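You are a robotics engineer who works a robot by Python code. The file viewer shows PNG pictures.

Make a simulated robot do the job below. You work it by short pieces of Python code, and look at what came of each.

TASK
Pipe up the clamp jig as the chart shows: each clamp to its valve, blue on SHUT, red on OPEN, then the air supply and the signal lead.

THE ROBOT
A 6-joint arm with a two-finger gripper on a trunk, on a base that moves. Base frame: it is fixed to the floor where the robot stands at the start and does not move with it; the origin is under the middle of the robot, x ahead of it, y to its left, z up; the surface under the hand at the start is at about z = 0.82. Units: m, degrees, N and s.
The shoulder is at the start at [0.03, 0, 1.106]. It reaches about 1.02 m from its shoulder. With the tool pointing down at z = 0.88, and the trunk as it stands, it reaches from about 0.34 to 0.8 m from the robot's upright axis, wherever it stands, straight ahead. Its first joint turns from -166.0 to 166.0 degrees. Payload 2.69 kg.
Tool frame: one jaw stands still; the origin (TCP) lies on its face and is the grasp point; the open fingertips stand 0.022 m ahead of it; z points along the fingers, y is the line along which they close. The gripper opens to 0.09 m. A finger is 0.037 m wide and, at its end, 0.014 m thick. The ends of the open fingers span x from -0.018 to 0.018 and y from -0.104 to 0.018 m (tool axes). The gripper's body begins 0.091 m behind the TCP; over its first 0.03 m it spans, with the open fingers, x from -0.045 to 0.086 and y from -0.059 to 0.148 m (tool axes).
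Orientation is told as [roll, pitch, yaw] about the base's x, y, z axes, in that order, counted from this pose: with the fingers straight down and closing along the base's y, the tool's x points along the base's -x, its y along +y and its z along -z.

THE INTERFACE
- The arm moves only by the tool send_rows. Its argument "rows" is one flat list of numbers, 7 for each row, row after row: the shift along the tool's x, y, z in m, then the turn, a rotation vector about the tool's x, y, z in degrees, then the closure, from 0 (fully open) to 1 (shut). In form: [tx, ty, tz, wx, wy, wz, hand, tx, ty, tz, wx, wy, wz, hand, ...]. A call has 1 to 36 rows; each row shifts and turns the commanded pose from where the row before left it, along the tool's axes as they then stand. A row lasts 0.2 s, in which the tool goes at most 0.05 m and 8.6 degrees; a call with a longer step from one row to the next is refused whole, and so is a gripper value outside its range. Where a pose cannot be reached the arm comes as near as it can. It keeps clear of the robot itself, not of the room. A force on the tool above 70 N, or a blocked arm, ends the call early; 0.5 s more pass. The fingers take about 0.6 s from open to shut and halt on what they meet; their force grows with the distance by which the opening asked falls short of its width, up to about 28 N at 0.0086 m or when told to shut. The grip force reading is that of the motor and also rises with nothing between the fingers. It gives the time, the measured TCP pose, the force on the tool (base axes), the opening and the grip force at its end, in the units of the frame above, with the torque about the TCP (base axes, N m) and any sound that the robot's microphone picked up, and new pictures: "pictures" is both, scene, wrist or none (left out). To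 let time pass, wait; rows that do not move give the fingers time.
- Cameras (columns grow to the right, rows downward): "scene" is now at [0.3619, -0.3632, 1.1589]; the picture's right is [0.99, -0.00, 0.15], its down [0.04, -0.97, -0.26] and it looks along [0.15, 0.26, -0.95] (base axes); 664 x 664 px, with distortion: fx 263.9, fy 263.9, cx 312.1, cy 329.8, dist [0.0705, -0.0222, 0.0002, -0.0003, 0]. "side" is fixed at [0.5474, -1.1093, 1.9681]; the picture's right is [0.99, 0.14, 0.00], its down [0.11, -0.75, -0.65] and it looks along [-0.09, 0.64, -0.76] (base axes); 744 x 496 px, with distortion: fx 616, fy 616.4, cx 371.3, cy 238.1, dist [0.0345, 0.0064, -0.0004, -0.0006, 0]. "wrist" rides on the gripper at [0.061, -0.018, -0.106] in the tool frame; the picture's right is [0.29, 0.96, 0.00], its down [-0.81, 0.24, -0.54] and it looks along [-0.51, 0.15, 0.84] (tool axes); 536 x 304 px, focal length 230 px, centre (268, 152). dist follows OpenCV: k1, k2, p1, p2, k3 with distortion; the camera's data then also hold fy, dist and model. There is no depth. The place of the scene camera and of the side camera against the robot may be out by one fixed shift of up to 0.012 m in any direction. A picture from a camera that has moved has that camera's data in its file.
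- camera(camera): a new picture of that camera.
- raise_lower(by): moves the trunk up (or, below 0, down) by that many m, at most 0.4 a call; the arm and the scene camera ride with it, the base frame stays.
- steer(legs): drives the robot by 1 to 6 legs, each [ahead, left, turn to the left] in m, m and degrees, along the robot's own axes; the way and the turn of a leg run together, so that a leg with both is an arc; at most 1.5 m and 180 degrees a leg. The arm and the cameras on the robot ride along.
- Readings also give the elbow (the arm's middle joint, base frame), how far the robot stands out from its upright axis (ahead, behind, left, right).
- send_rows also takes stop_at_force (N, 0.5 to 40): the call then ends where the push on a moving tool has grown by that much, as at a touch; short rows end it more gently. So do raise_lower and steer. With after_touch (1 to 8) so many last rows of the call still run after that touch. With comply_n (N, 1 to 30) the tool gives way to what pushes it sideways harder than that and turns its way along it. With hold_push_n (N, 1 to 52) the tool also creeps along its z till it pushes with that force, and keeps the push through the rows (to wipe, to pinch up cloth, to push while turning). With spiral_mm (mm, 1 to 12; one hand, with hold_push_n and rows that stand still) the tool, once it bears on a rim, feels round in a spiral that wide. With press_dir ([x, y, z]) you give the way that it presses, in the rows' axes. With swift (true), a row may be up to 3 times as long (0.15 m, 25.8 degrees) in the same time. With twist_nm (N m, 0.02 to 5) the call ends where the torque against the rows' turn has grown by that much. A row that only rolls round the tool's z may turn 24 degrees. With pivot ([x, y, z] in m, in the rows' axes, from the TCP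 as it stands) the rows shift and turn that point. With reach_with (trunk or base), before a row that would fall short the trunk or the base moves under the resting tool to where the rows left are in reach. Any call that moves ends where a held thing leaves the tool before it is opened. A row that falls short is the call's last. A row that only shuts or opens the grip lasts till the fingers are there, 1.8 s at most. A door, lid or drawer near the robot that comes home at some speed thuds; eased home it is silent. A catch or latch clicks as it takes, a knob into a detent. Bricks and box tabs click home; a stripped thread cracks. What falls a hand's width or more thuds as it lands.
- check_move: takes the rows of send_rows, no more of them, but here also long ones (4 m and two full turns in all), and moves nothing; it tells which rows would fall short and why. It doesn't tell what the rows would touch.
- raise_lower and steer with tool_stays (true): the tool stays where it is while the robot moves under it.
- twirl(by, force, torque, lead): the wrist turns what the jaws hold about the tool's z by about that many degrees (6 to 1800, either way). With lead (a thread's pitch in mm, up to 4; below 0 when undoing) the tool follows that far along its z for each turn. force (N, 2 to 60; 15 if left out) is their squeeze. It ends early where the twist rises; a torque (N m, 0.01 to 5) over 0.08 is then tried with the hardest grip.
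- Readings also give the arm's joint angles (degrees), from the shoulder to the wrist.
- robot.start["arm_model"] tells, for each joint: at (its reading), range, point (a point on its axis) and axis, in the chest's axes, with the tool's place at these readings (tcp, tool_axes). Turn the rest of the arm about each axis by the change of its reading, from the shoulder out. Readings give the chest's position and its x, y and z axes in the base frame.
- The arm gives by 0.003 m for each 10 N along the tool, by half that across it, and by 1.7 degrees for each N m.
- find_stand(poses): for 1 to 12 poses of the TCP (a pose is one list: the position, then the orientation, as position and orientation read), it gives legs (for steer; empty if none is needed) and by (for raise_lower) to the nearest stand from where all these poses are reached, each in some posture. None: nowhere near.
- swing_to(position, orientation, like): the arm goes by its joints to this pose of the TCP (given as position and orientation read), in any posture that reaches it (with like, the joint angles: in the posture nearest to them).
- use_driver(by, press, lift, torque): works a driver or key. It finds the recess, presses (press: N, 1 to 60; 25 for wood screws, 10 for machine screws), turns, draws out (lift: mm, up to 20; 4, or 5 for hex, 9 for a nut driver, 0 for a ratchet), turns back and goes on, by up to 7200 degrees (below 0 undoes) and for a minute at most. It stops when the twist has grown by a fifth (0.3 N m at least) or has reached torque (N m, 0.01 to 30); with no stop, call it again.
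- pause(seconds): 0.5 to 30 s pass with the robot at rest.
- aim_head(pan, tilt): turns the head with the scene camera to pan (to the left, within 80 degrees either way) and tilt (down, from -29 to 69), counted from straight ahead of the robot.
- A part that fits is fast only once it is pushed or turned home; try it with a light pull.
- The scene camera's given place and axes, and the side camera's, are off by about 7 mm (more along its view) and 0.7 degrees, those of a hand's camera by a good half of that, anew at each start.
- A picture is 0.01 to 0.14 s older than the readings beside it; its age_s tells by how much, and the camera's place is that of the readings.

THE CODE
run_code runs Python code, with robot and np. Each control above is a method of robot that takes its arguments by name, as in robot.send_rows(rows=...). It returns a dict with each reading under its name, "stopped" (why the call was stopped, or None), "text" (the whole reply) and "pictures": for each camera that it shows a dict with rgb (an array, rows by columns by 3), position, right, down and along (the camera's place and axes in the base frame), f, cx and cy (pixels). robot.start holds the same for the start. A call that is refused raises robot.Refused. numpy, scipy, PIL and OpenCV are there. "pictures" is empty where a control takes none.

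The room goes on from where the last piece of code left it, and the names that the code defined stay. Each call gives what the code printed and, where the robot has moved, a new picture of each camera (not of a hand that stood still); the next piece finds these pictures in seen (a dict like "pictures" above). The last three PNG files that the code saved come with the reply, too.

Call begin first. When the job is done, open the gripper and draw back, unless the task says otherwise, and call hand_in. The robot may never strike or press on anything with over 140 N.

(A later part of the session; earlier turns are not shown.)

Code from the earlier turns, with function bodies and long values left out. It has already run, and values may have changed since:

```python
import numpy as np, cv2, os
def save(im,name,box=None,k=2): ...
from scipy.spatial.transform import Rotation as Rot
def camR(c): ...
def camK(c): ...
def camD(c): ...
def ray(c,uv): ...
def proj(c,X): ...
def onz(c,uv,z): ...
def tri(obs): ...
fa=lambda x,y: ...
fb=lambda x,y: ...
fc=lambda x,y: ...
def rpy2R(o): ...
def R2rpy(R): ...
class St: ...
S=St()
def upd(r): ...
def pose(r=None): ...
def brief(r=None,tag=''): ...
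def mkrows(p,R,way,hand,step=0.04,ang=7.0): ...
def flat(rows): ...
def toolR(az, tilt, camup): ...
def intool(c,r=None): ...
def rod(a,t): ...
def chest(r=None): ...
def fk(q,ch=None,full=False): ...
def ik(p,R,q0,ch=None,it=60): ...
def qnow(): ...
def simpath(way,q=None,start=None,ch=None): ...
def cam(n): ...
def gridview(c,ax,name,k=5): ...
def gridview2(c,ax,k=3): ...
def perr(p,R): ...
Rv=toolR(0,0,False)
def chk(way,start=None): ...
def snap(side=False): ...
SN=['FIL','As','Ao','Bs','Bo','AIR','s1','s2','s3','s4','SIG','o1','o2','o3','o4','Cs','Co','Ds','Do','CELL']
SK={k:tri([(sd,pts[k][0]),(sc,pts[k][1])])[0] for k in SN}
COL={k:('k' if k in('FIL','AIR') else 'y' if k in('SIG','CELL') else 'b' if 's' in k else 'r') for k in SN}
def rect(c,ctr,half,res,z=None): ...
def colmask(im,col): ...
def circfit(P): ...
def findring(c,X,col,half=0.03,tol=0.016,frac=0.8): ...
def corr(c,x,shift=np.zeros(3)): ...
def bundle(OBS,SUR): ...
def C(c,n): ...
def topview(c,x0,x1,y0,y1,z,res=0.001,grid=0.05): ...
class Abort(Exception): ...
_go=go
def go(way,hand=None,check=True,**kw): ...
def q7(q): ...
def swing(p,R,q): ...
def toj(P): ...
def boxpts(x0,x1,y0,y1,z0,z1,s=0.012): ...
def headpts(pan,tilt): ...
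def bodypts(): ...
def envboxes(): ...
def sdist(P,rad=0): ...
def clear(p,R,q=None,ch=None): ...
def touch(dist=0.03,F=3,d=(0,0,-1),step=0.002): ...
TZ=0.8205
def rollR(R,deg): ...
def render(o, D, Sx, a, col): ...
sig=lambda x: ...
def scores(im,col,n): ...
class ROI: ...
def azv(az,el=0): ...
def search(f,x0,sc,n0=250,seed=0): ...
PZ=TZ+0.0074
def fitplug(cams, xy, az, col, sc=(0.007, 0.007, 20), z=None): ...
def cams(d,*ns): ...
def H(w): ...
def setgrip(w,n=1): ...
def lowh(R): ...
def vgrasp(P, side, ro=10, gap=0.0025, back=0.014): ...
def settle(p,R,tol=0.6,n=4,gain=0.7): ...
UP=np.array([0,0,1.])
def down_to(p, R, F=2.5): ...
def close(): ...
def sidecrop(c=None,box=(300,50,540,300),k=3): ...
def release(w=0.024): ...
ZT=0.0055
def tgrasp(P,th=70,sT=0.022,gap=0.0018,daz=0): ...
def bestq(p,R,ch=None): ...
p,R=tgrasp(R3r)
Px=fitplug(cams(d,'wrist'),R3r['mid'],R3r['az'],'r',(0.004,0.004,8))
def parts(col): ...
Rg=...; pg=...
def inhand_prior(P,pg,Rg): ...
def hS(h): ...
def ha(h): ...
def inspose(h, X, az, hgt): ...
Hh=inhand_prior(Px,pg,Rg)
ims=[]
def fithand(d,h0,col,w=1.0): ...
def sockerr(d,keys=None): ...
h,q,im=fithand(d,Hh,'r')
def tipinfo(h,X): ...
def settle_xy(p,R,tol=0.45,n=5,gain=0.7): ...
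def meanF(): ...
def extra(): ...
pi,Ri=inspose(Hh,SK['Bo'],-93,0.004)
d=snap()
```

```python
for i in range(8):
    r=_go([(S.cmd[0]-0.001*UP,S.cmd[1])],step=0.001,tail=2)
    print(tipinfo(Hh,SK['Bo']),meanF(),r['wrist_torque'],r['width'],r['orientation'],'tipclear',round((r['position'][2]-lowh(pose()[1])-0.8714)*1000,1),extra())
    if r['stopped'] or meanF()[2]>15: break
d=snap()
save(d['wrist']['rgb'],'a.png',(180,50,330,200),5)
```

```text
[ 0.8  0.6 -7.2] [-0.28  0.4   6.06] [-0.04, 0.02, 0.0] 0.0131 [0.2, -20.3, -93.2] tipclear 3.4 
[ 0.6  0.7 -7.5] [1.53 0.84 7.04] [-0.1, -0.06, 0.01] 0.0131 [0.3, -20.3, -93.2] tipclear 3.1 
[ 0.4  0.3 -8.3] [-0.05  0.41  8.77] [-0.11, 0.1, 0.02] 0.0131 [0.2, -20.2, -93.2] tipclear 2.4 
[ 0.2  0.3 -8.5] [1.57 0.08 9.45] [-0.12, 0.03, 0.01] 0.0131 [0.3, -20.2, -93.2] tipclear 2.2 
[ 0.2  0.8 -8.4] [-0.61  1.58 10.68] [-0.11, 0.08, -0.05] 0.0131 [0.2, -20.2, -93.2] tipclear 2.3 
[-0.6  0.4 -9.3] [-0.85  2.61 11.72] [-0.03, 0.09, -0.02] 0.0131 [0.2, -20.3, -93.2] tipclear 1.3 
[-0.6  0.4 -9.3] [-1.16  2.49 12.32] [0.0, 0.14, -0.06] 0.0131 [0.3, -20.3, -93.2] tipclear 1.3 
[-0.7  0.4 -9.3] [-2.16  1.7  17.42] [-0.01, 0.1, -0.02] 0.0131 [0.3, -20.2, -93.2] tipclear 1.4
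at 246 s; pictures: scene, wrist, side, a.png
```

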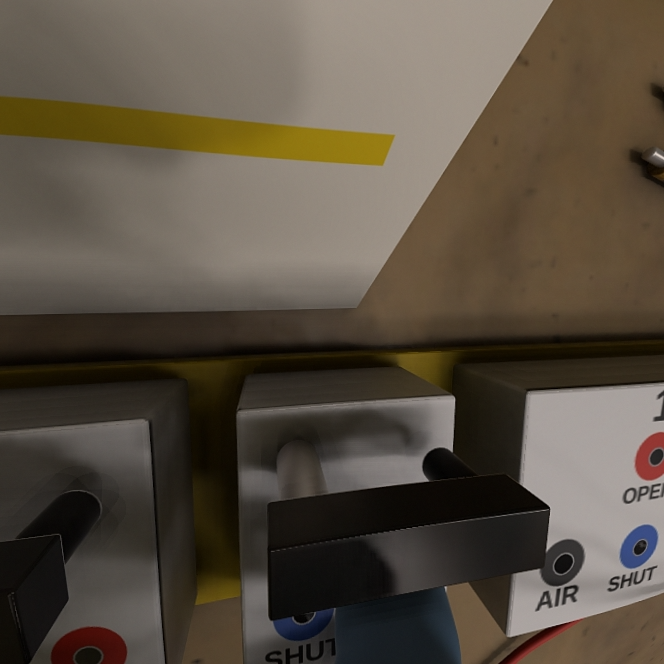

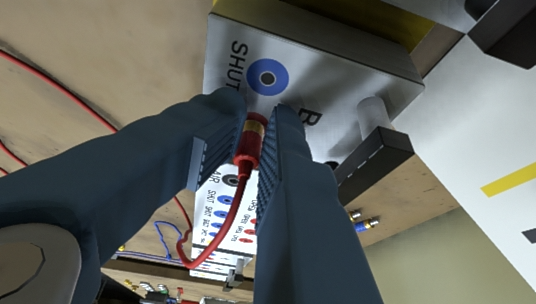

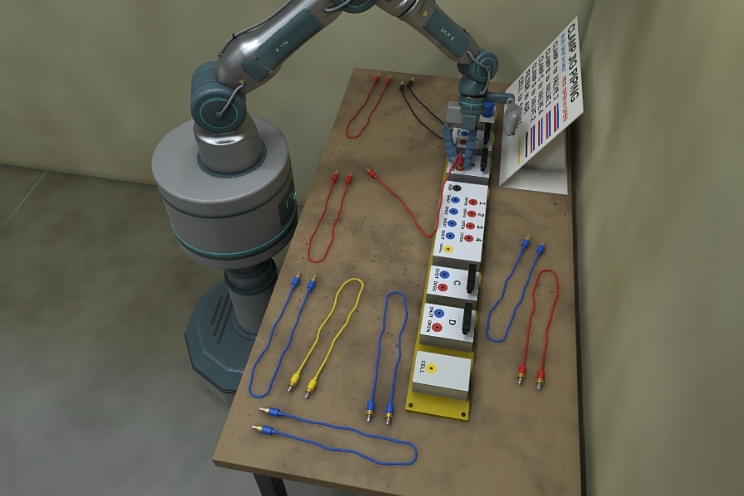

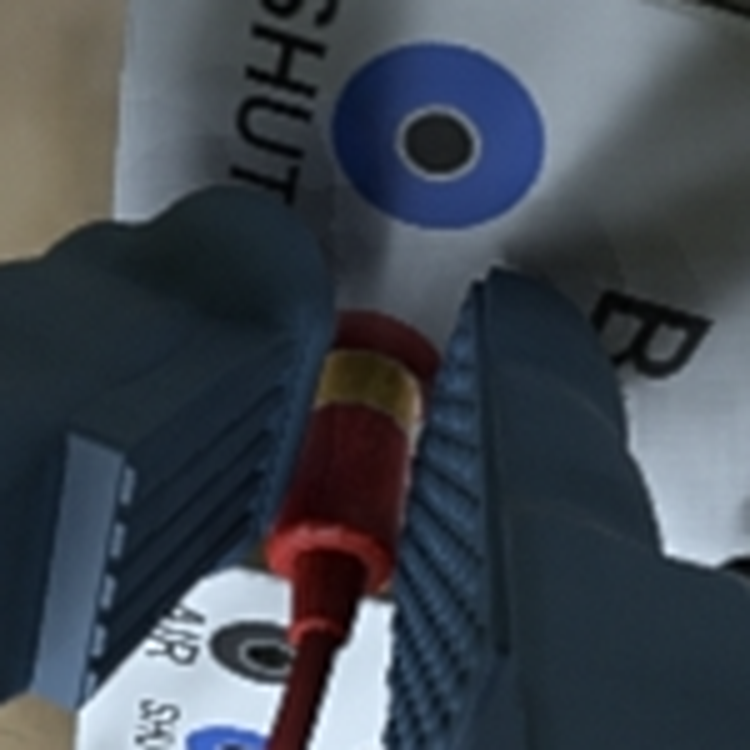

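```python
for i in range(8):
    r=_go([(S.cmd[0]+0.0015*UP,S.cmd[1])],step=0.0015,tail=2)
    print(tipinfo(Hh,SK['Bo']),meanF(),r['wrist_torque'],r['width'],extra())
    if r['stopped'] or meanF()[2]<0.8: break
```

```text
[-0.6  0.4 -9.3] [-2.07  1.22 15.12] [0.0, 0.13, -0.03] 0.0131 
[-0.6  0.4 -9.3] [-1.9   2.2  10.13] [0.03, 0.1, -0.01] 0.0131 
[-0.7  0.4 -9.3] [-0.41  2.53  5.52] [0.01, 0.02, -0.03] 0.0131 
[-0.7  0.5 -9.4] [0.46 3.02 2.99] [0.04, -0.01, 0.01] 0.0131 
[-0.7  0.5 -9.3] [ 0.62  3.42 -1.  ] [0.11, -0.04, -0.05] 0.0131
at 250 s; pictures: scene, wrist, side
```

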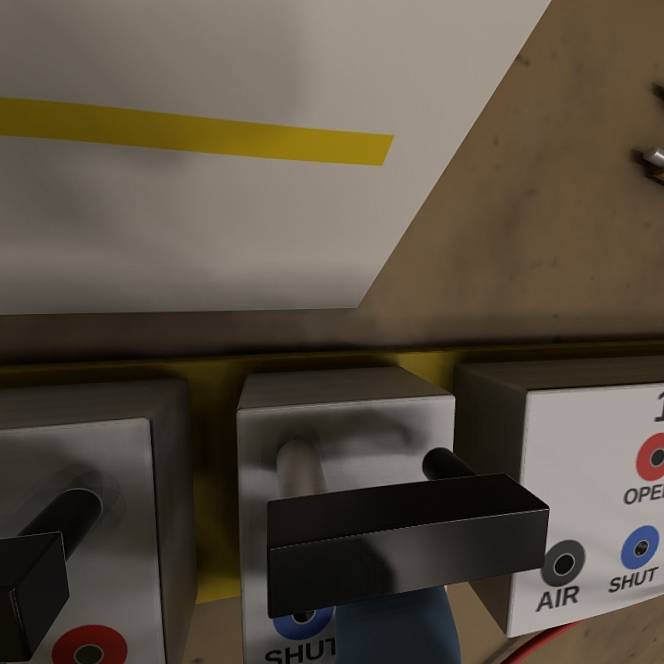

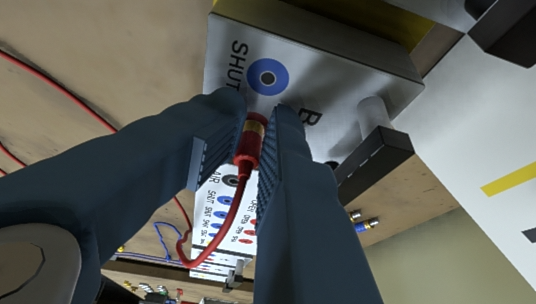

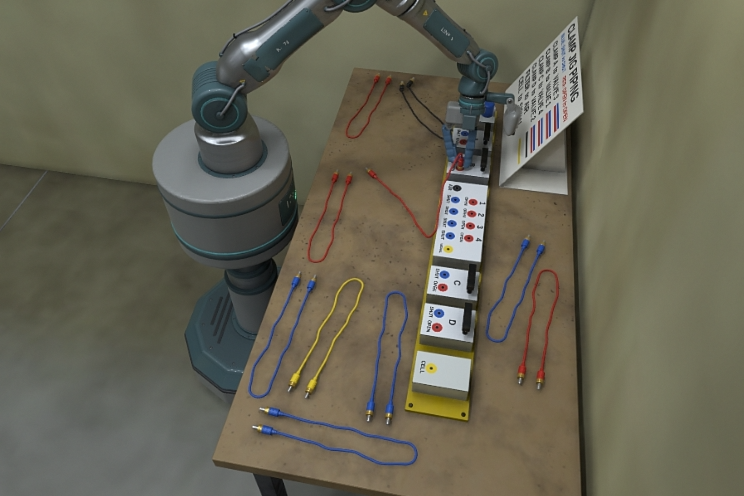

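```python
def regrip_pose(h,xt=-0.008,sT=0.022,gap=0.0,phi=0):
    p,R=pose(); Sw=p+R@hS(h); y=R[:,1].copy(); y[2]=0; y/=np.linalg.norm(y)
    Rn=toolR(np.degrees(np.arctan2(y[1],y[0]))-90,phi,False)
    Tt=np.array([xt,h[1],ZT]); a=Rn.T@-UP; St=Tt+sT*a
    h2=np.array([St[0],St[1],St[2],90-phi,0])
    return Sw-Rn@St+gap*y,Rn,h2
pr,Rr,H2=regrip_pose(Hh); print(pr,pose()[0],H2,clear(pr,Rr))
release(0.019); print(meanF())
y=Rr[:,1]
go([(S.cmd[0]+0.001*y+0.001*UP,S.cmd[1]),(pr+0.001*y,Rr)],step=0.003,ang=3,stop_at_force=6); brief()
print(settle(pr+0.0003*y,Rr)); d=snap(); print(meanF())
save(d['wrist']['rgb'],'a.png',(180,50,330,200),5)
```

```text
[0.613  0.097  0.9023] [0.6131 0.1027 0.8984] [-0.008  -0.0079  0.0275 90.      0.    ] (0.0444, 'chart')
[ 0.47  0.5  -0.14]
 t 253.9 p [0.6151, 0.0955, 0.8951] o [-0.3, 0.3, -93.1] F [-0.3, -0.4, 0.5] w 0.0188 g 0.1 q [-9.2, 42.3, 0.0, 94.1, 0.5, 43.5, 101.8] 
   >> joints allow a turn about the tool's z of: [70.0, -270.0]
[0.2 0.1 0.5]
[ 0.45 -0.16  0.05]
at 257 s; pictures: scene, wrist, side, a.png
```

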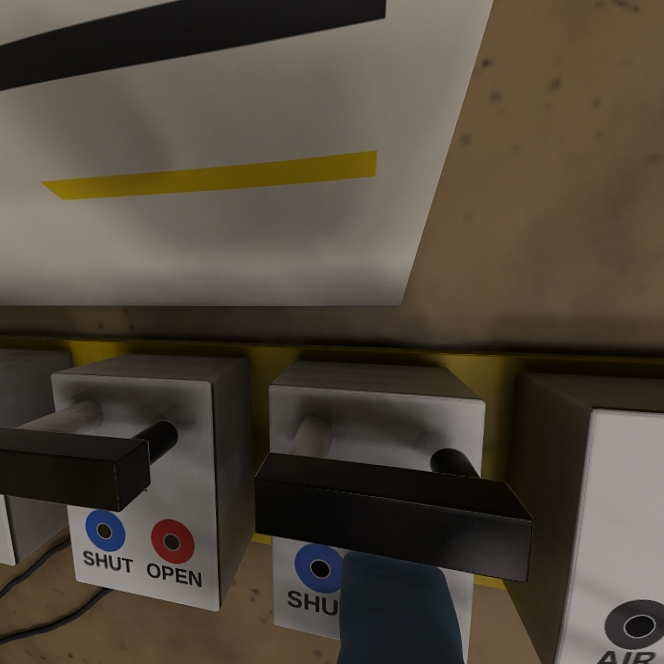

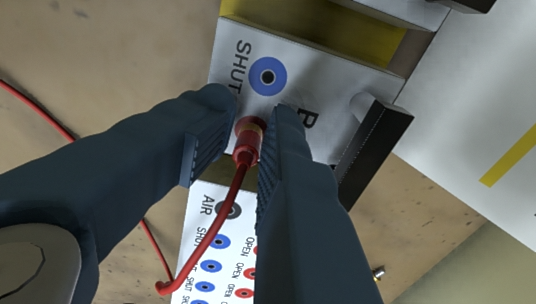

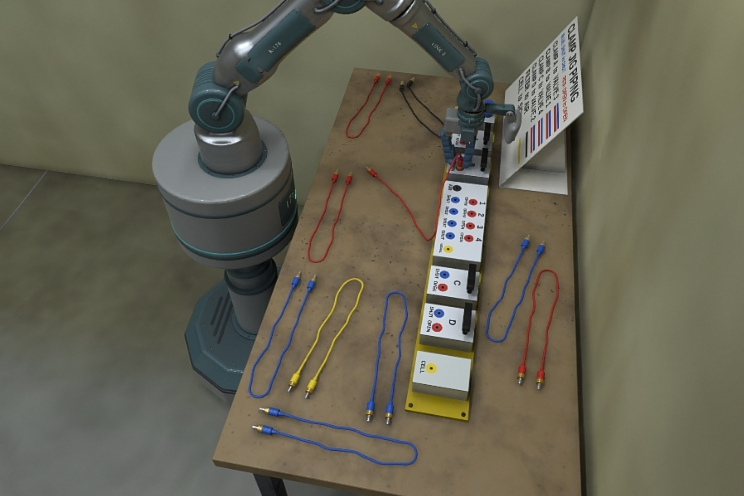

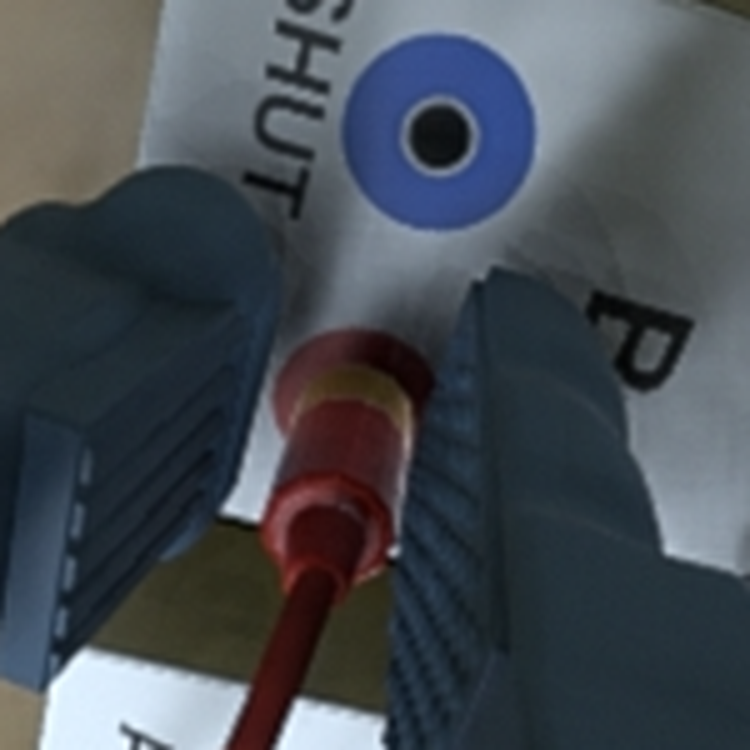

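```python
def _go(way,hand=None,step=0.04,ang=7.0,pictures='none',tail=0,**kw):
    if hand is not None: S.hand=hand
    p,R=S.cmd
    rows=mkrows(p,R,way,S.hand,step,ang)+[[0]*6+[S.hand]]*tail
    while rows:
        ch=rows[:36]; rows=rows[36:]
        r=upd(robot.send_rows(rows=flat(ch),pictures=pictures if not rows else 'none',**kw))
        path=[(p,R)]
        for row in ch:
            for k in range(4):
                path.append((p+R@np.array(row[:3])*(k+1)/4,R@Rot.from_rotvec(np.radians(row[3:6])*(k+1)/4).as_matrix()))
            p,R=path[-1]
        if r['stopped'] or 'short' in r['text']:
            a,B=pose(); dd=[np.linalg.norm(a-x)+0.1*np.linalg.norm(Rot.from_matrix(B@Y.T).as_rotvec()) for x,Y in path]
            j=int(np.argmin(dd)); S.cmd=path[j] if dd[j]<0.008 else (a,B)
            if not r['stopped']: print('SHORT',extra())
            return r
    S.cmd=(np.array(way[-1][0],float),way[-1][1])
    return r
print(S.cmd[0],pose()[0])
close(); print(tipinfo(H2,SK['Bo']),meanF(),S.r['width'],S.r['gripper_force'])
for i in range(12):
    r=_go([(S.cmd[0]-0.0015*UP,S.cmd[1])],step=0.0015,tail=2)
    print(tipinfo(H2,SK['Bo']),meanF(),r['wrist_torque'],r['width'],'tipclear',round((r['position'][2]-lowh(pose()[1])-0.8714)*1000,1),extra())
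    if r['stopped'] or meanF()[2]>26: break
d=snap()
save(d['wrist']['rgb'],'a.png',(180,50,330,200),5)
```

```text
[0.6132 0.0988 0.9009] [0.6131 0.097  0.9018]
[-0.4  1.1 -9.6] [0.44 0.7  0.28] 0.013 27.9
[-0.4  1.1 -9.6] [-0.17  1.44  3.11] [0.02, 0.01, -0.01] 0.013 tipclear 8.4 
[-0.4  1.1 -9.6] [1.5  1.72 5.37] [0.01, -0.05, 0.0] 0.013 tipclear 8.5 
[-0.5  1.6 -9.8] [1.39 1.26 8.46] [-0.03, 0.02, 0.0] 0.013 tipclear 8.3 
[  0.7   1.9 -11.3] [0.55 1.56 8.58] [-0.05, 0.02, 0.0] 0.013 tipclear 6.8 heard: snap
[ -0.5   2.1 -13.2] [ 2.23  1.34 10.71] [-0.06, -0.01, 0.0] 0.013 tipclear 5.0 
[ -0.5   2.  -13.3] [ 0.63  1.52 13.62] [-0.11, 0.01, -0.03] 0.013 tipclear 4.9 
[ -0.5   2.  -13.3] [-0.16  1.7  16.35] [-0.11, 0.07, -0.02] 0.013 tipclear 4.9 
[ -0.5   2.1 -13.4] [-1.52  2.22 20.36] [-0.17, 0.12, 0.0] 0.013 tipclear 4.8 
[ -0.5   2.  -13.4] [-2.36  1.53 23.01] [-0.21, 0.18, -0.03] 0.013 tipclear 4.7 
[ -0.5   1.9 -13.3] [-2.84  2.35 28.2 ] [-0.25, 0.21, -0.08] 0.013 tipclear 4.7
at 266 s; pictures: scene, wrist, side, a.png
```

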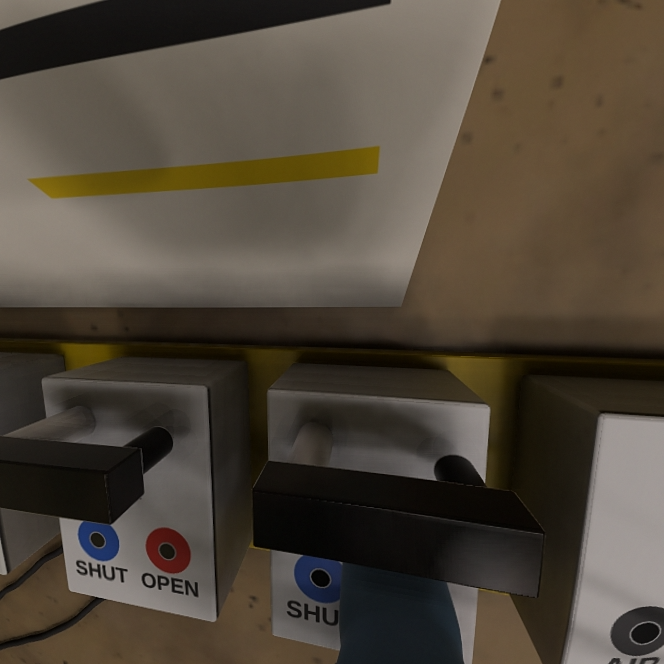

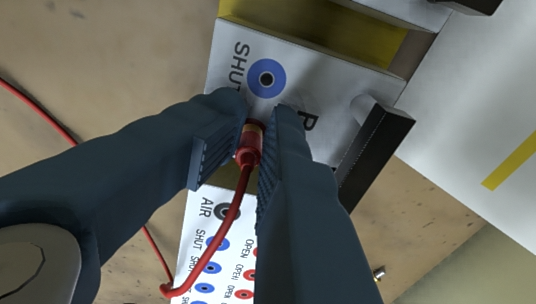

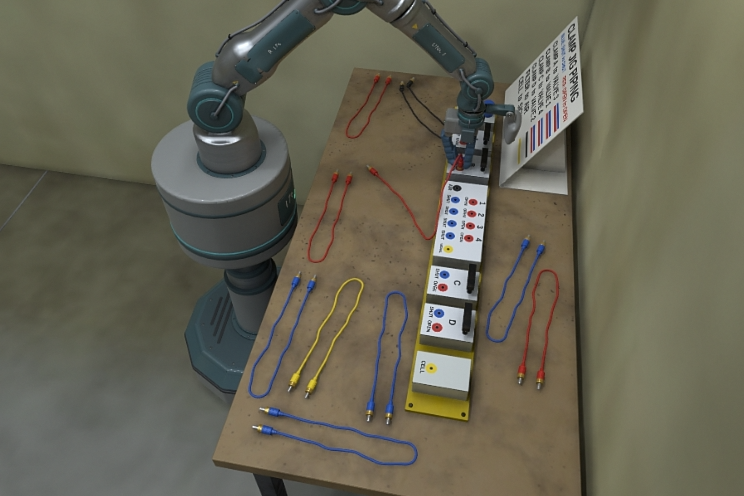

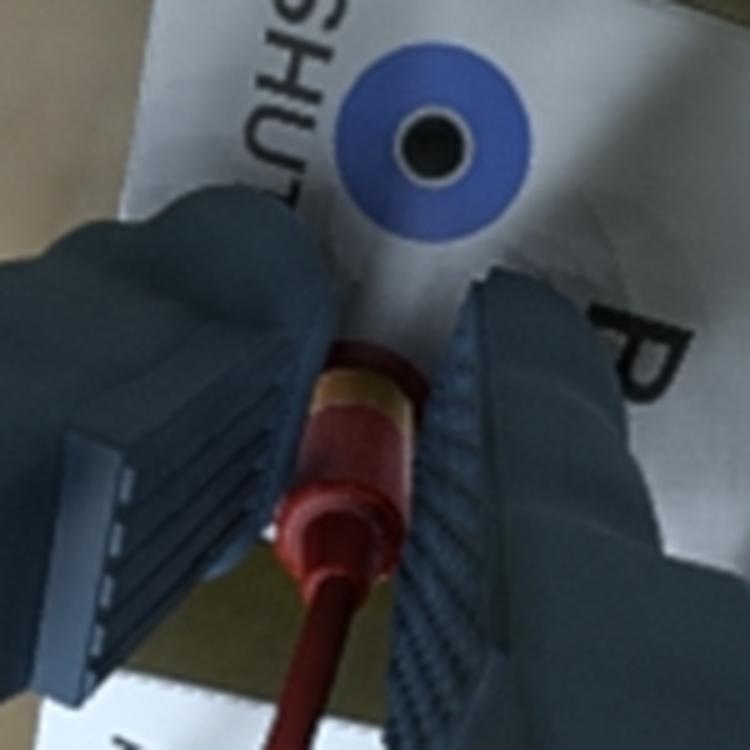

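```python
def unload(target=0.5,maxn=8):
    for i in range(maxn):
        f=meanF()[2]
        if abs(f-target)<1.5: break
        _go([(S.cmd[0]+UP*np.clip((f-target)*0.00042,-0.006,0.006),S.cmd[1])],step=0.003,tail=2)
    return meanF()
print(unload(),tipinfo(H2,SK['Bo'])); print(unload(-5),tipinfo(H2,SK['Bo']),extra()); print(unload(1),tipinfo(H2,SK['Bo']))
release(0.021); y=S.cmd[1][:,1]; R=S.cmd[1]
go([(S.cmd[0]+0.0015*y,R),(S.cmd[0]+0.0015*y+0.07*UP+0.01*R[:,0],R)],step=0.01); brief()
upd(robot.aim_head(pan=10,tilt=15))
go([([0.55,0.08,1.02],R),([0.44,0.0,1.0],Rv)]); d=snap(True); brief()
save(topview(C(d['scene'],'scene'),0.24,0.68,-0.2,0.2,PZ,0.0004,0.02),'a.png',None,1)
```

```text
[1.94 1.34 1.5 ] [ -0.5   2.1 -13.4]
[ 5.22  1.6  -4.08] [ -0.5   2.  -13.3] 
[ 4.41  1.22 -0.33] [ -0.5   2.  -13.2]
 t 274.5 p [0.6157, 0.1075, 0.9709] o [0.0, 0.4, -93.1] F [0.3, 0.0, 0.5] w 0.0213 g 0.0 q [-10.3, 36.2, 0.0, 91.9, 0.4, 51.7, 103.0] 
   >> joints allow a turn about the tool's z of: [70.0, -270.0]
 t 279.8 p [0.4396, -0.002, 1.0006] o [0.0, 0.1, 0.2] F [0.1, 0.1, -0.5] w 0.0213 g 0.1 q [0.2, 12.8, 0.0, 125.5, 0.0, 41.8, -0.4] 
   >> mean force: [-0.01, -0.04, -0.19] | joints allow a turn about the tool's z of: [170.0, -170.0]
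at 280 s; pictures: scene, wrist, side, a.png
```

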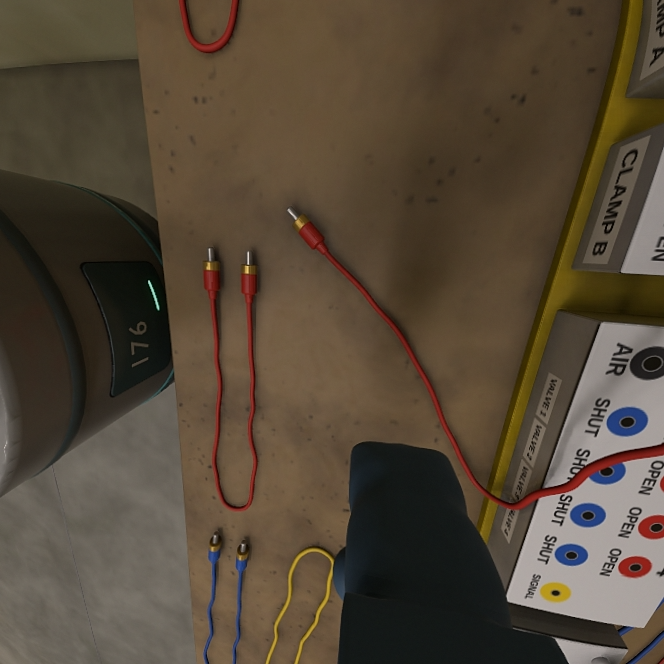

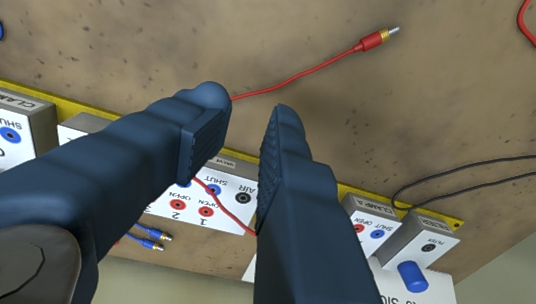

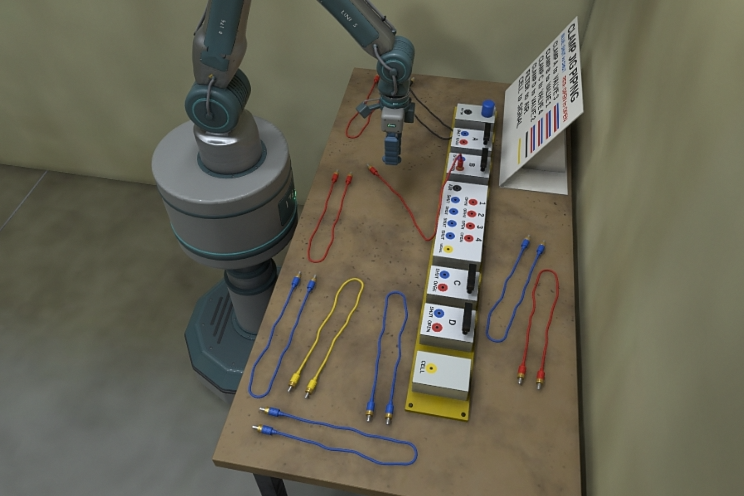

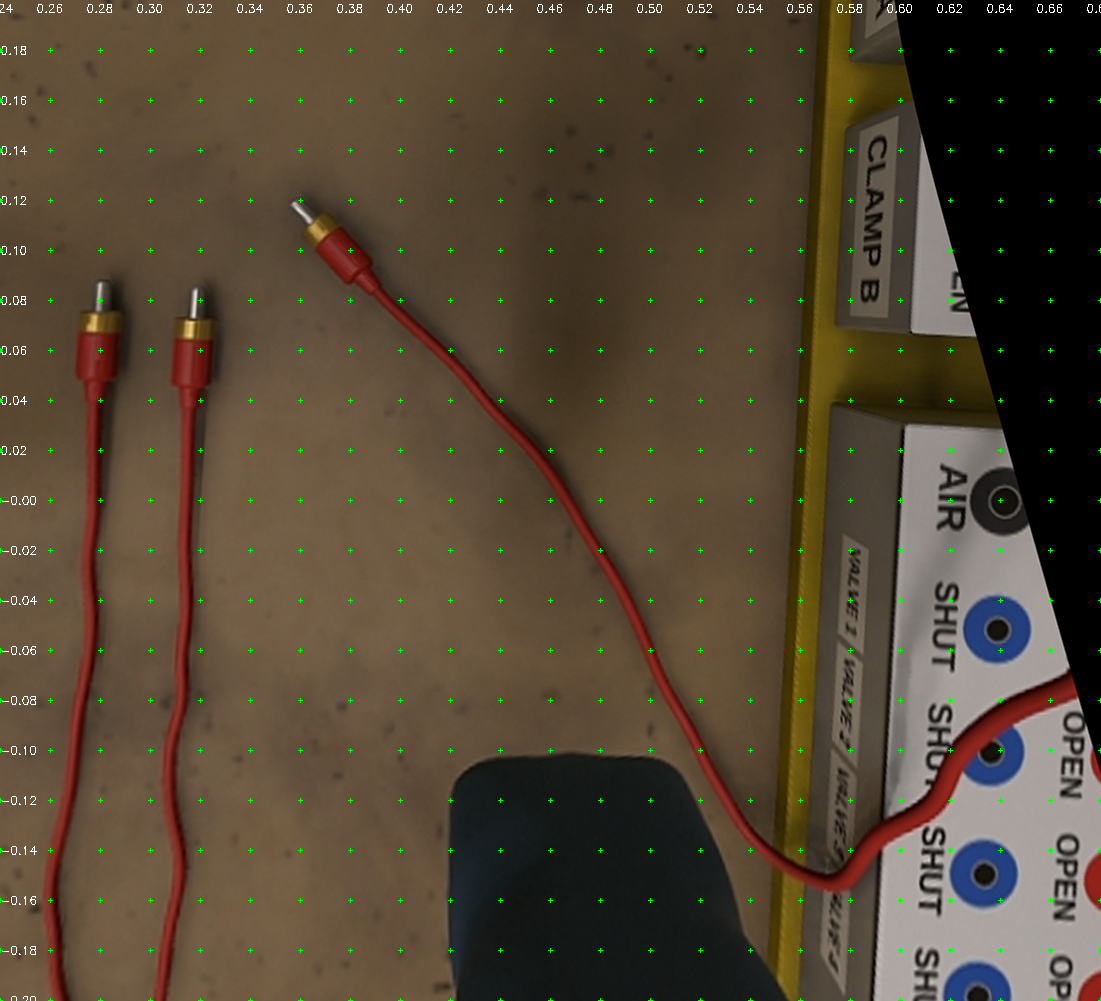

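```python
P=fitplug(cams(d,'scene','wrist'),(0.373,0.10),132,'r',(0.005,0.005,12)); print(P['S'],P['az'],P['q'])
def tgrasp(P,th=70,sT=0.0225,gap=0.0012,daz=0):
    R=toolR(P['az']+daz,th,True); c=P['S']-sT*P['a']; zt=TZ+lowh(R)
    y=-(0.0079+gap); x=((c[2]-zt)-R[2,1]*y-R[2,2]*ZT)/R[2,0]
    return c-R@np.array([x,y,ZT]),R
for th in(62,65,68,70):
    p,R=tgrasp(P,th); q=bestq(p,R); print(th,clear(p,R,q),sdist([p-0.238*R[:,2]],0.062),q.round(0))
p,R=tgrasp(P,65)
print(simpath([([0.42,0.08,0.99],toolR(132,25,True)),(p+0.08*UP,R),(p,R)]))
save(P['img'],'a.png',None,1)
```

```text
[0.3659 0.1101 0.8279] 133.463093408807 [0.71, 0.56]
62 (0.0104, 'jig') (0.0259, 'jig') [  6.  56. 108.  36.  75.  11.]
65 (0.0081, 'jig') (0.0131, 'jig') [  6.  57. 106.  37.  78.  11.]
68 (0.0002, 'jig') (0.0002, 'jig') [  7.  59. 104.  37.  81.  10.]
70 (-0.0085, 'jig') (-0.0085, 'jig') [  7.  61. 103.  37.  83.  10.]
{'margin': np.float64(22.6), 'err': np.float64(0.0), 'jump': np.float64(2.8), 'qs': [array([ -0.,  22., 119.,  22.,  59.,  34.]), array([  7.,  47., 110.,  36.,  83.,  15.]), array([  6.,  57., 106.,  37.,  78.,  11.])]}
at 280 s; pictures: a.png
```

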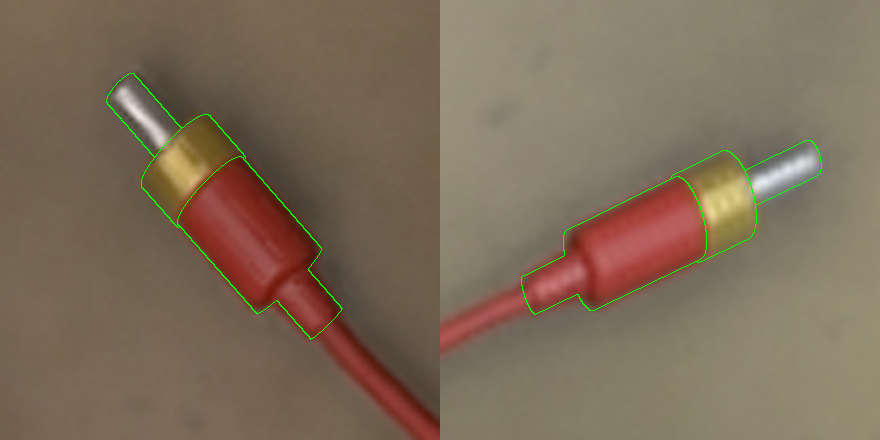

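```python
def scores(im,col,n):
    f=im.astype(float)+2; r,g,b=f[...,0],f[...,1],f[...,2]
    if n=='wrist': b=b/1.2; g=g/1.1
    gold=np.minimum(np.minimum(sig((0.40-b/r)/0.06),sig((g/r-0.55)/0.06)),sig((r-40)/10))
    if col=='r': body=np.minimum(sig((0.50-g/r)/0.08),sig((r-30)/10))
    elif col=='b': body=np.minimum(sig((b/g-1.5)/0.15),sig((b/r-2.2)/0.4))
    elif col=='y': body=gold
    else: body=np.minimum(sig(((62 if n=='scene' else 85)-r)/8),sig((b/r-0.68)/0.06))
    pin=0.5*np.minimum(np.minimum(sig((b/r-0.68)/0.06),sig((1.2-b/r)/0.06)),sig((r-45)/10)*sig((190-r)/20))
    return np.stack([np.zeros_like(r),pin,gold,body],-1)
def wcrop(d,box=(170,50,340,220),N=440): 
    x0,y0,x1,y1=box; im=cv2.resize(d['wrist']['rgb'][y0:y1,x0:x1],(N,N),interpolation=cv2.INTER_CUBIC); return (255*(im/255.)**0.8).astype('u1')
def pick(P,th=70,w=0.022,via=None,hov=0.02,trust=False,sT=0.0225,gap=0.0012):
    p,R=tgrasp(P,th,sT,gap); c=clear(p,R,bestq(p,R)); print('pick',p,'clear',c)
    if c[0]<0.003: raise Abort('clearance')
    go((via or [])+[(p+0.08*UP,R)],hand=H(w))
    go([(p+hov*UP,R)],step=0.01,stop_at_force=6)
    if S.r['stopped']: brief(); raise Abort('touch on the way down')
    settle(p+hov*UP,R,n=2); d=snap()
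    Px=fitplug(cams(d,'wrist'),P['mid'],P['az'],P['col'],(0.005,0.005,10)); dv=(Px['S']-P['S'])*1000
    print('refit',dv.round(1),round(Px['az']-P['az'],1),Px['q']); S.Px=Px
    if np.linalg.norm(dv)>2.5 or abs(Px['az']-P['az'])>5:
        save(np.hstack([Px['img'],wcrop(d)]),'a.png',None,1.3)
        if not trust: raise Abort('plug moved or bad fit')
    Q=dict(P); Q['S']=(P['S']+Px['S'])/2; Q['az']=(P['az']+Px['az'])/2; Q['a']=azv(Q['az'])
    p,R=tgrasp(Q,th,sT,gap); _go([(S.cmd[0]+np.r_[(p-pose()[0])[:2],0]*0.8,R)]); settle_xy(p,R,0.7,2)
    ok=down_to(p,R,3)
    if ok and pose()[0][2]-p[2]>0.0012:
        _go([(S.cmd[0]-0.004*UP,S.cmd[1])],step=0.001,stop_at_force=3.5); print('  again dz',round((pose()[0][2]-p[2])*1000,1))
    e=snap()
    if not ok or pose()[0][2]-p[2]>0.0018:
        save(np.hstack([Px['img'],wcrop(e)]),'a.png',None,1.3); raise Abort('not down')
    close(); pg,Rg=pose(); h=inhand_prior(Q,pg,Rg); h[1]=-0.0079
    go([(S.cmd[0]+0.02*UP,S.cmd[1])],step=0.01); f=snap()
    h2,q,im=fithand(f,h,P['col']); print('width',S.r['width'],S.r['gripper_force'],'prior',h,'fit',h2,q)
    save(np.hstack([Px['img'],wcrop(e),im]),'a.png',None,1)
    S.h=h; S.h2=h2; S.col=P['col']
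    return h
Hh=pick(P,64,via=[([0.42,0.08,0.99],toolR(132,25,True))])
```

```text
pick [0.3871 0.1009 0.8429] clear (0.0087, 'jig')
refit [0.3 1.  0. ] -1.1 [0.76]
down: dz 0.7 xy err [ 0.3 -0.1] F [-0.3, 0.5, 1.0] True
width 0.0133 28.2 prior [-0.0049 -0.0079  0.0259 64.1     0.    ] fit [-0.0043 -0.0079  0.0262 65.3653 -0.8942] 0.68
at 295 s; pictures: scene, wrist, side, a.png
```

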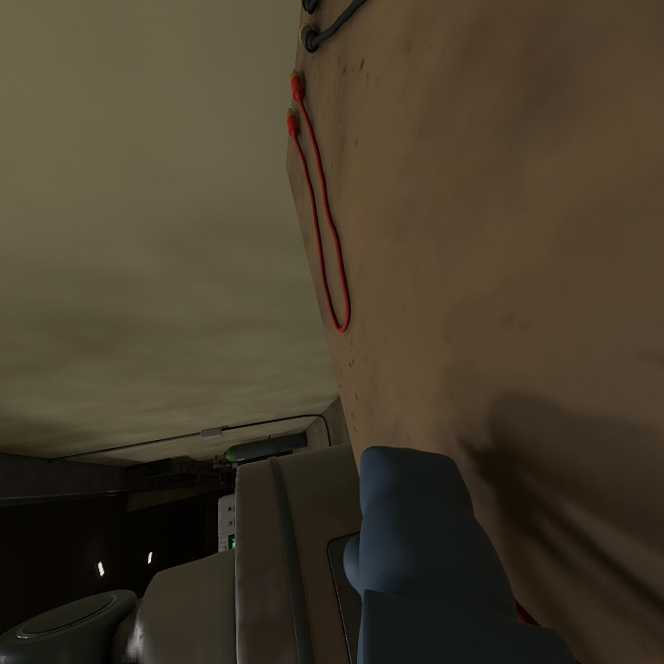

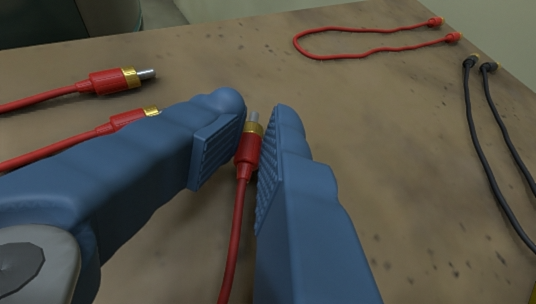

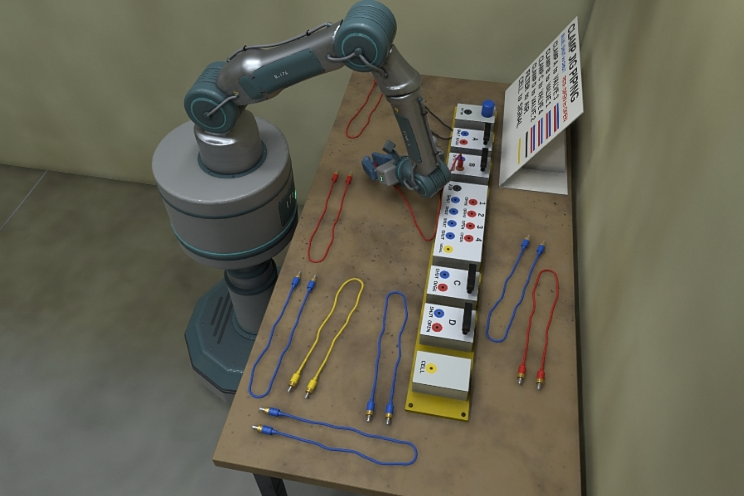

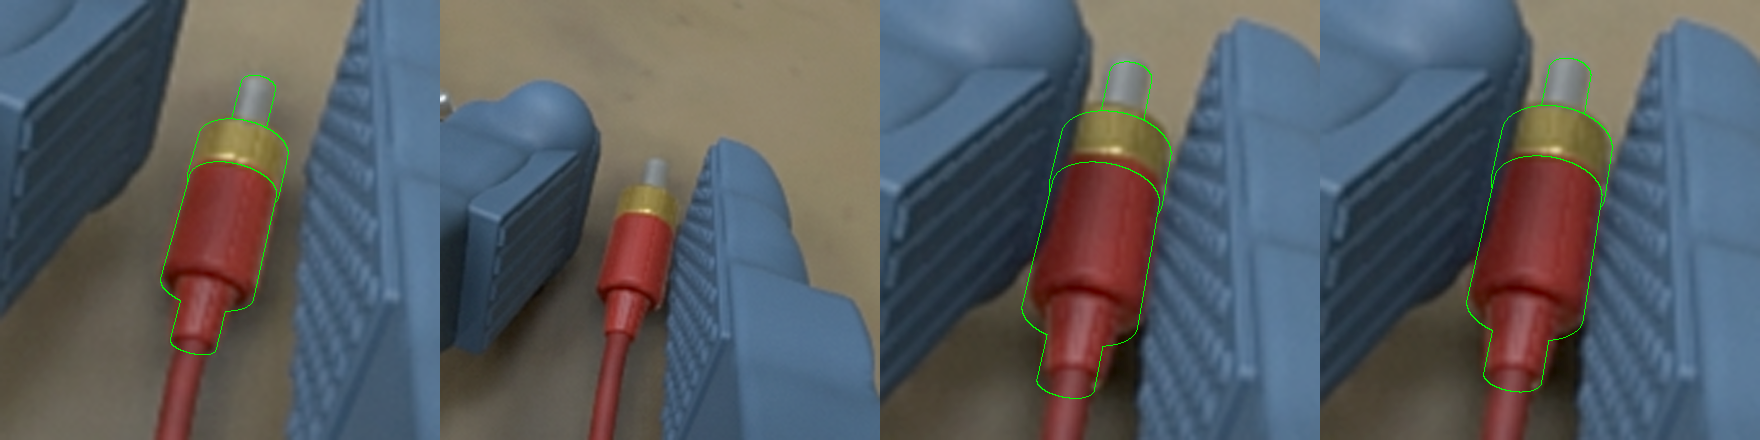

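```python
Hh=(S.h+S.h2)/2; Hh[4]=0
BX=(320,90,600,330)
ims=[]
R=S.cmd[1]
go([(S.cmd[0]+0.08*UP,R),([0.42,0.08,0.97],toolR(133,15,True))],step=0.015,ang=5); ims.append(sidecrop(box=BX,k=2.2))
pi,Ri=inspose(Hh,SK['o1'],-30,0.07)
go([([0.50,0.03,0.99],toolR(-45,20,False))],step=0.015,ang=5); ims.append(sidecrop(box=BX,k=2.2))
go([([0.57,0.0,0.99],Ri)],step=0.015,ang=5); ims.append(sidecrop(box=BX,k=2.2))
brief(); save(np.hstack(ims),'a.png',None,1)
```

```text
t 302.3 p [0.5706, -0.0006, 0.9891] o [0.1, -25.4, -29.7] F [0.1, 1.1, -0.5] w 0.0133 g 27.7 q [-6.3, 21.0, 0.0, 119.7, -39.9, 23.0, 70.7] 
   >> joints allow a turn about the tool's z of: [100.0, -240.0]
at 302 s; pictures: scene, wrist, side, a.png
```

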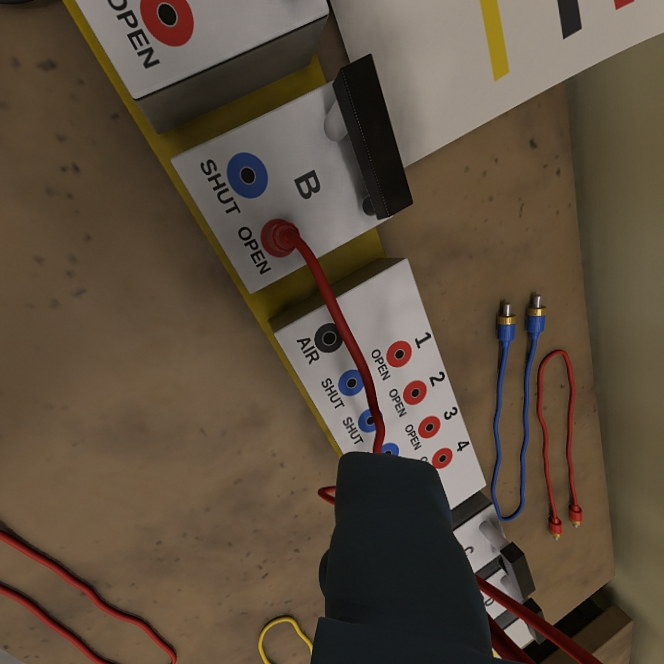

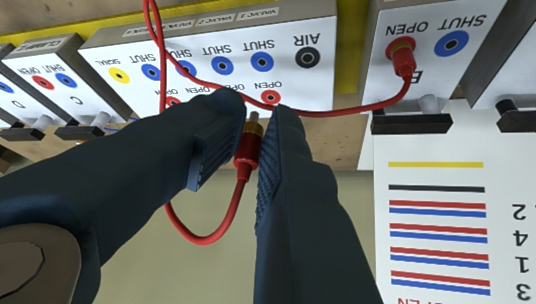

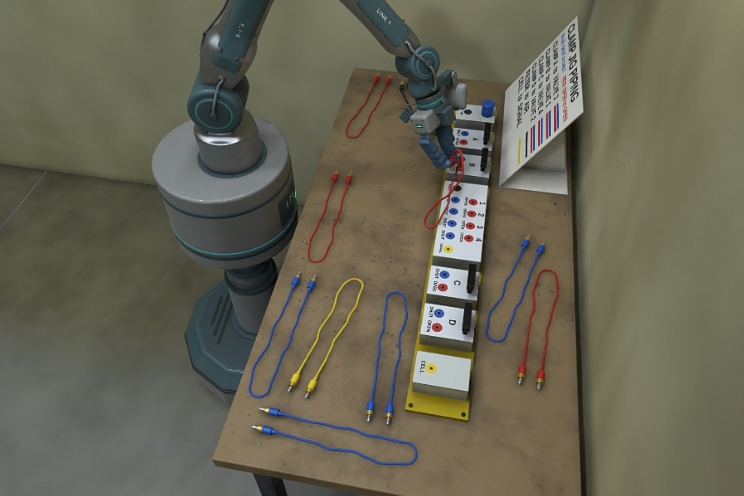

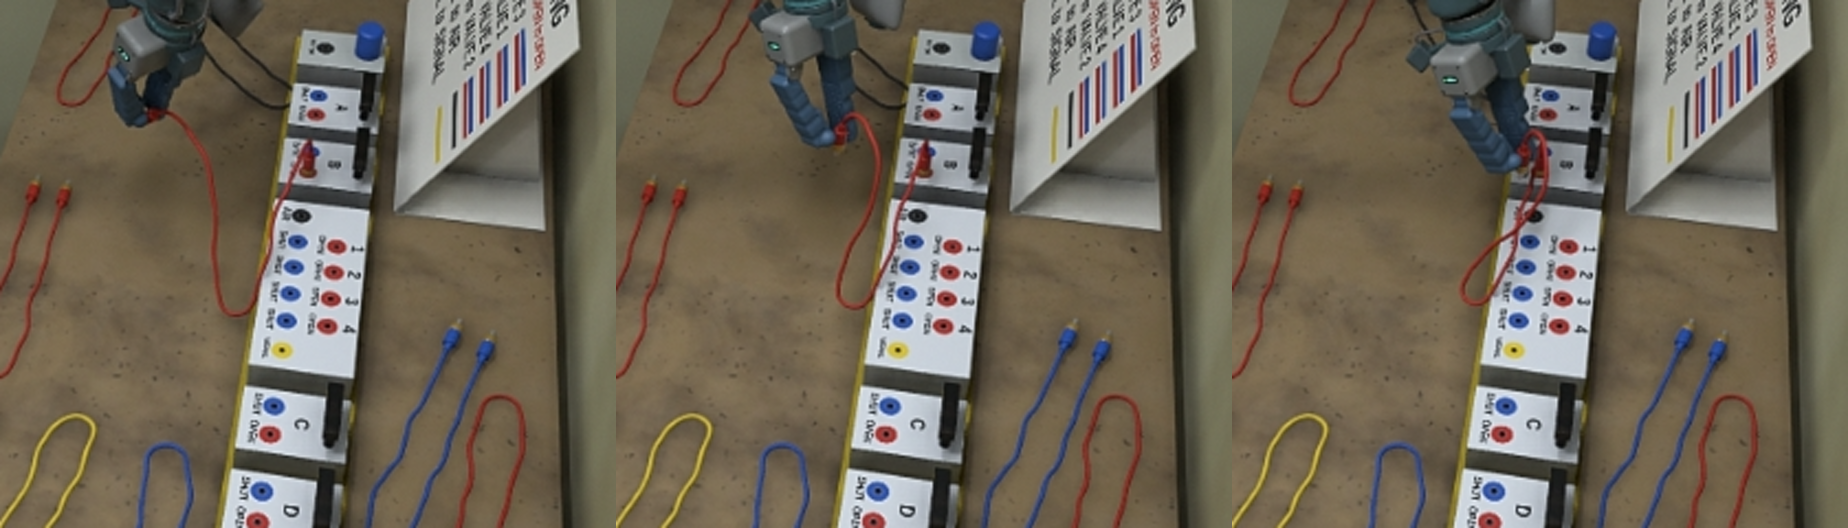

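```python
def pathclear(way,n=6):
    p,R=S.cmd; best=(9,'')
    for p1,R1 in way:
        rv=Rot.from_matrix(R.T@R1).as_rotvec()
        for i in range(1,n+1):
            a=p+(np.array(p1)-p)*i/n; B=R@Rot.from_rotvec(rv*i/n).as_matrix()
            best=min(best,clear(a,B),sdist([a+0.03*B[:,2]],0.015))
        p,R=np.array(p1),R1
    return best
Rq=toolR(-45,20,False)
w=[([0.57,0.0,1.2],Rq),([0.77,0.0,1.2],Rq),([0.79,0.0,1.08],Rq)]
print(simpath(w),pathclear(w))
ims=[];BX=(360,20,620,290)
for x in w:
    go([x],step=0.015,ang=5,tail=3); ims.append(sidecrop(box=BX,k=2.3))
brief(); save(np.hstack(ims),'a.png',None,1)
```

```text
{'margin': np.float64(29.1), 'err': np.float64(0.0), 'jump': np.float64(7.8), 'qs': [array([ -6.,  11.,  96., -18.,  61.,  58.]), array([ -4.,  44.,  44., -15.,  79.,  51.]), array([ -4.,  48.,  54., -16.,  65.,  55.])]} (0.0414, 'chart')
 t 312.0 p [0.7898, 0.0, 1.0782] o [0.2, -20.0, -44.7] F [0.4, -0.3, -0.2] w 0.0133 g 28.4 q [-4.6, 47.6, 0.0, 55.4, -16.6, 64.2, 54.9] 
   >> mean force: [-0.19, -0.07, -0.14] | joints allow a turn about the tool's z of: [110.0, -220.0]
at 312 s; pictures: scene, wrist, side, a.png
```

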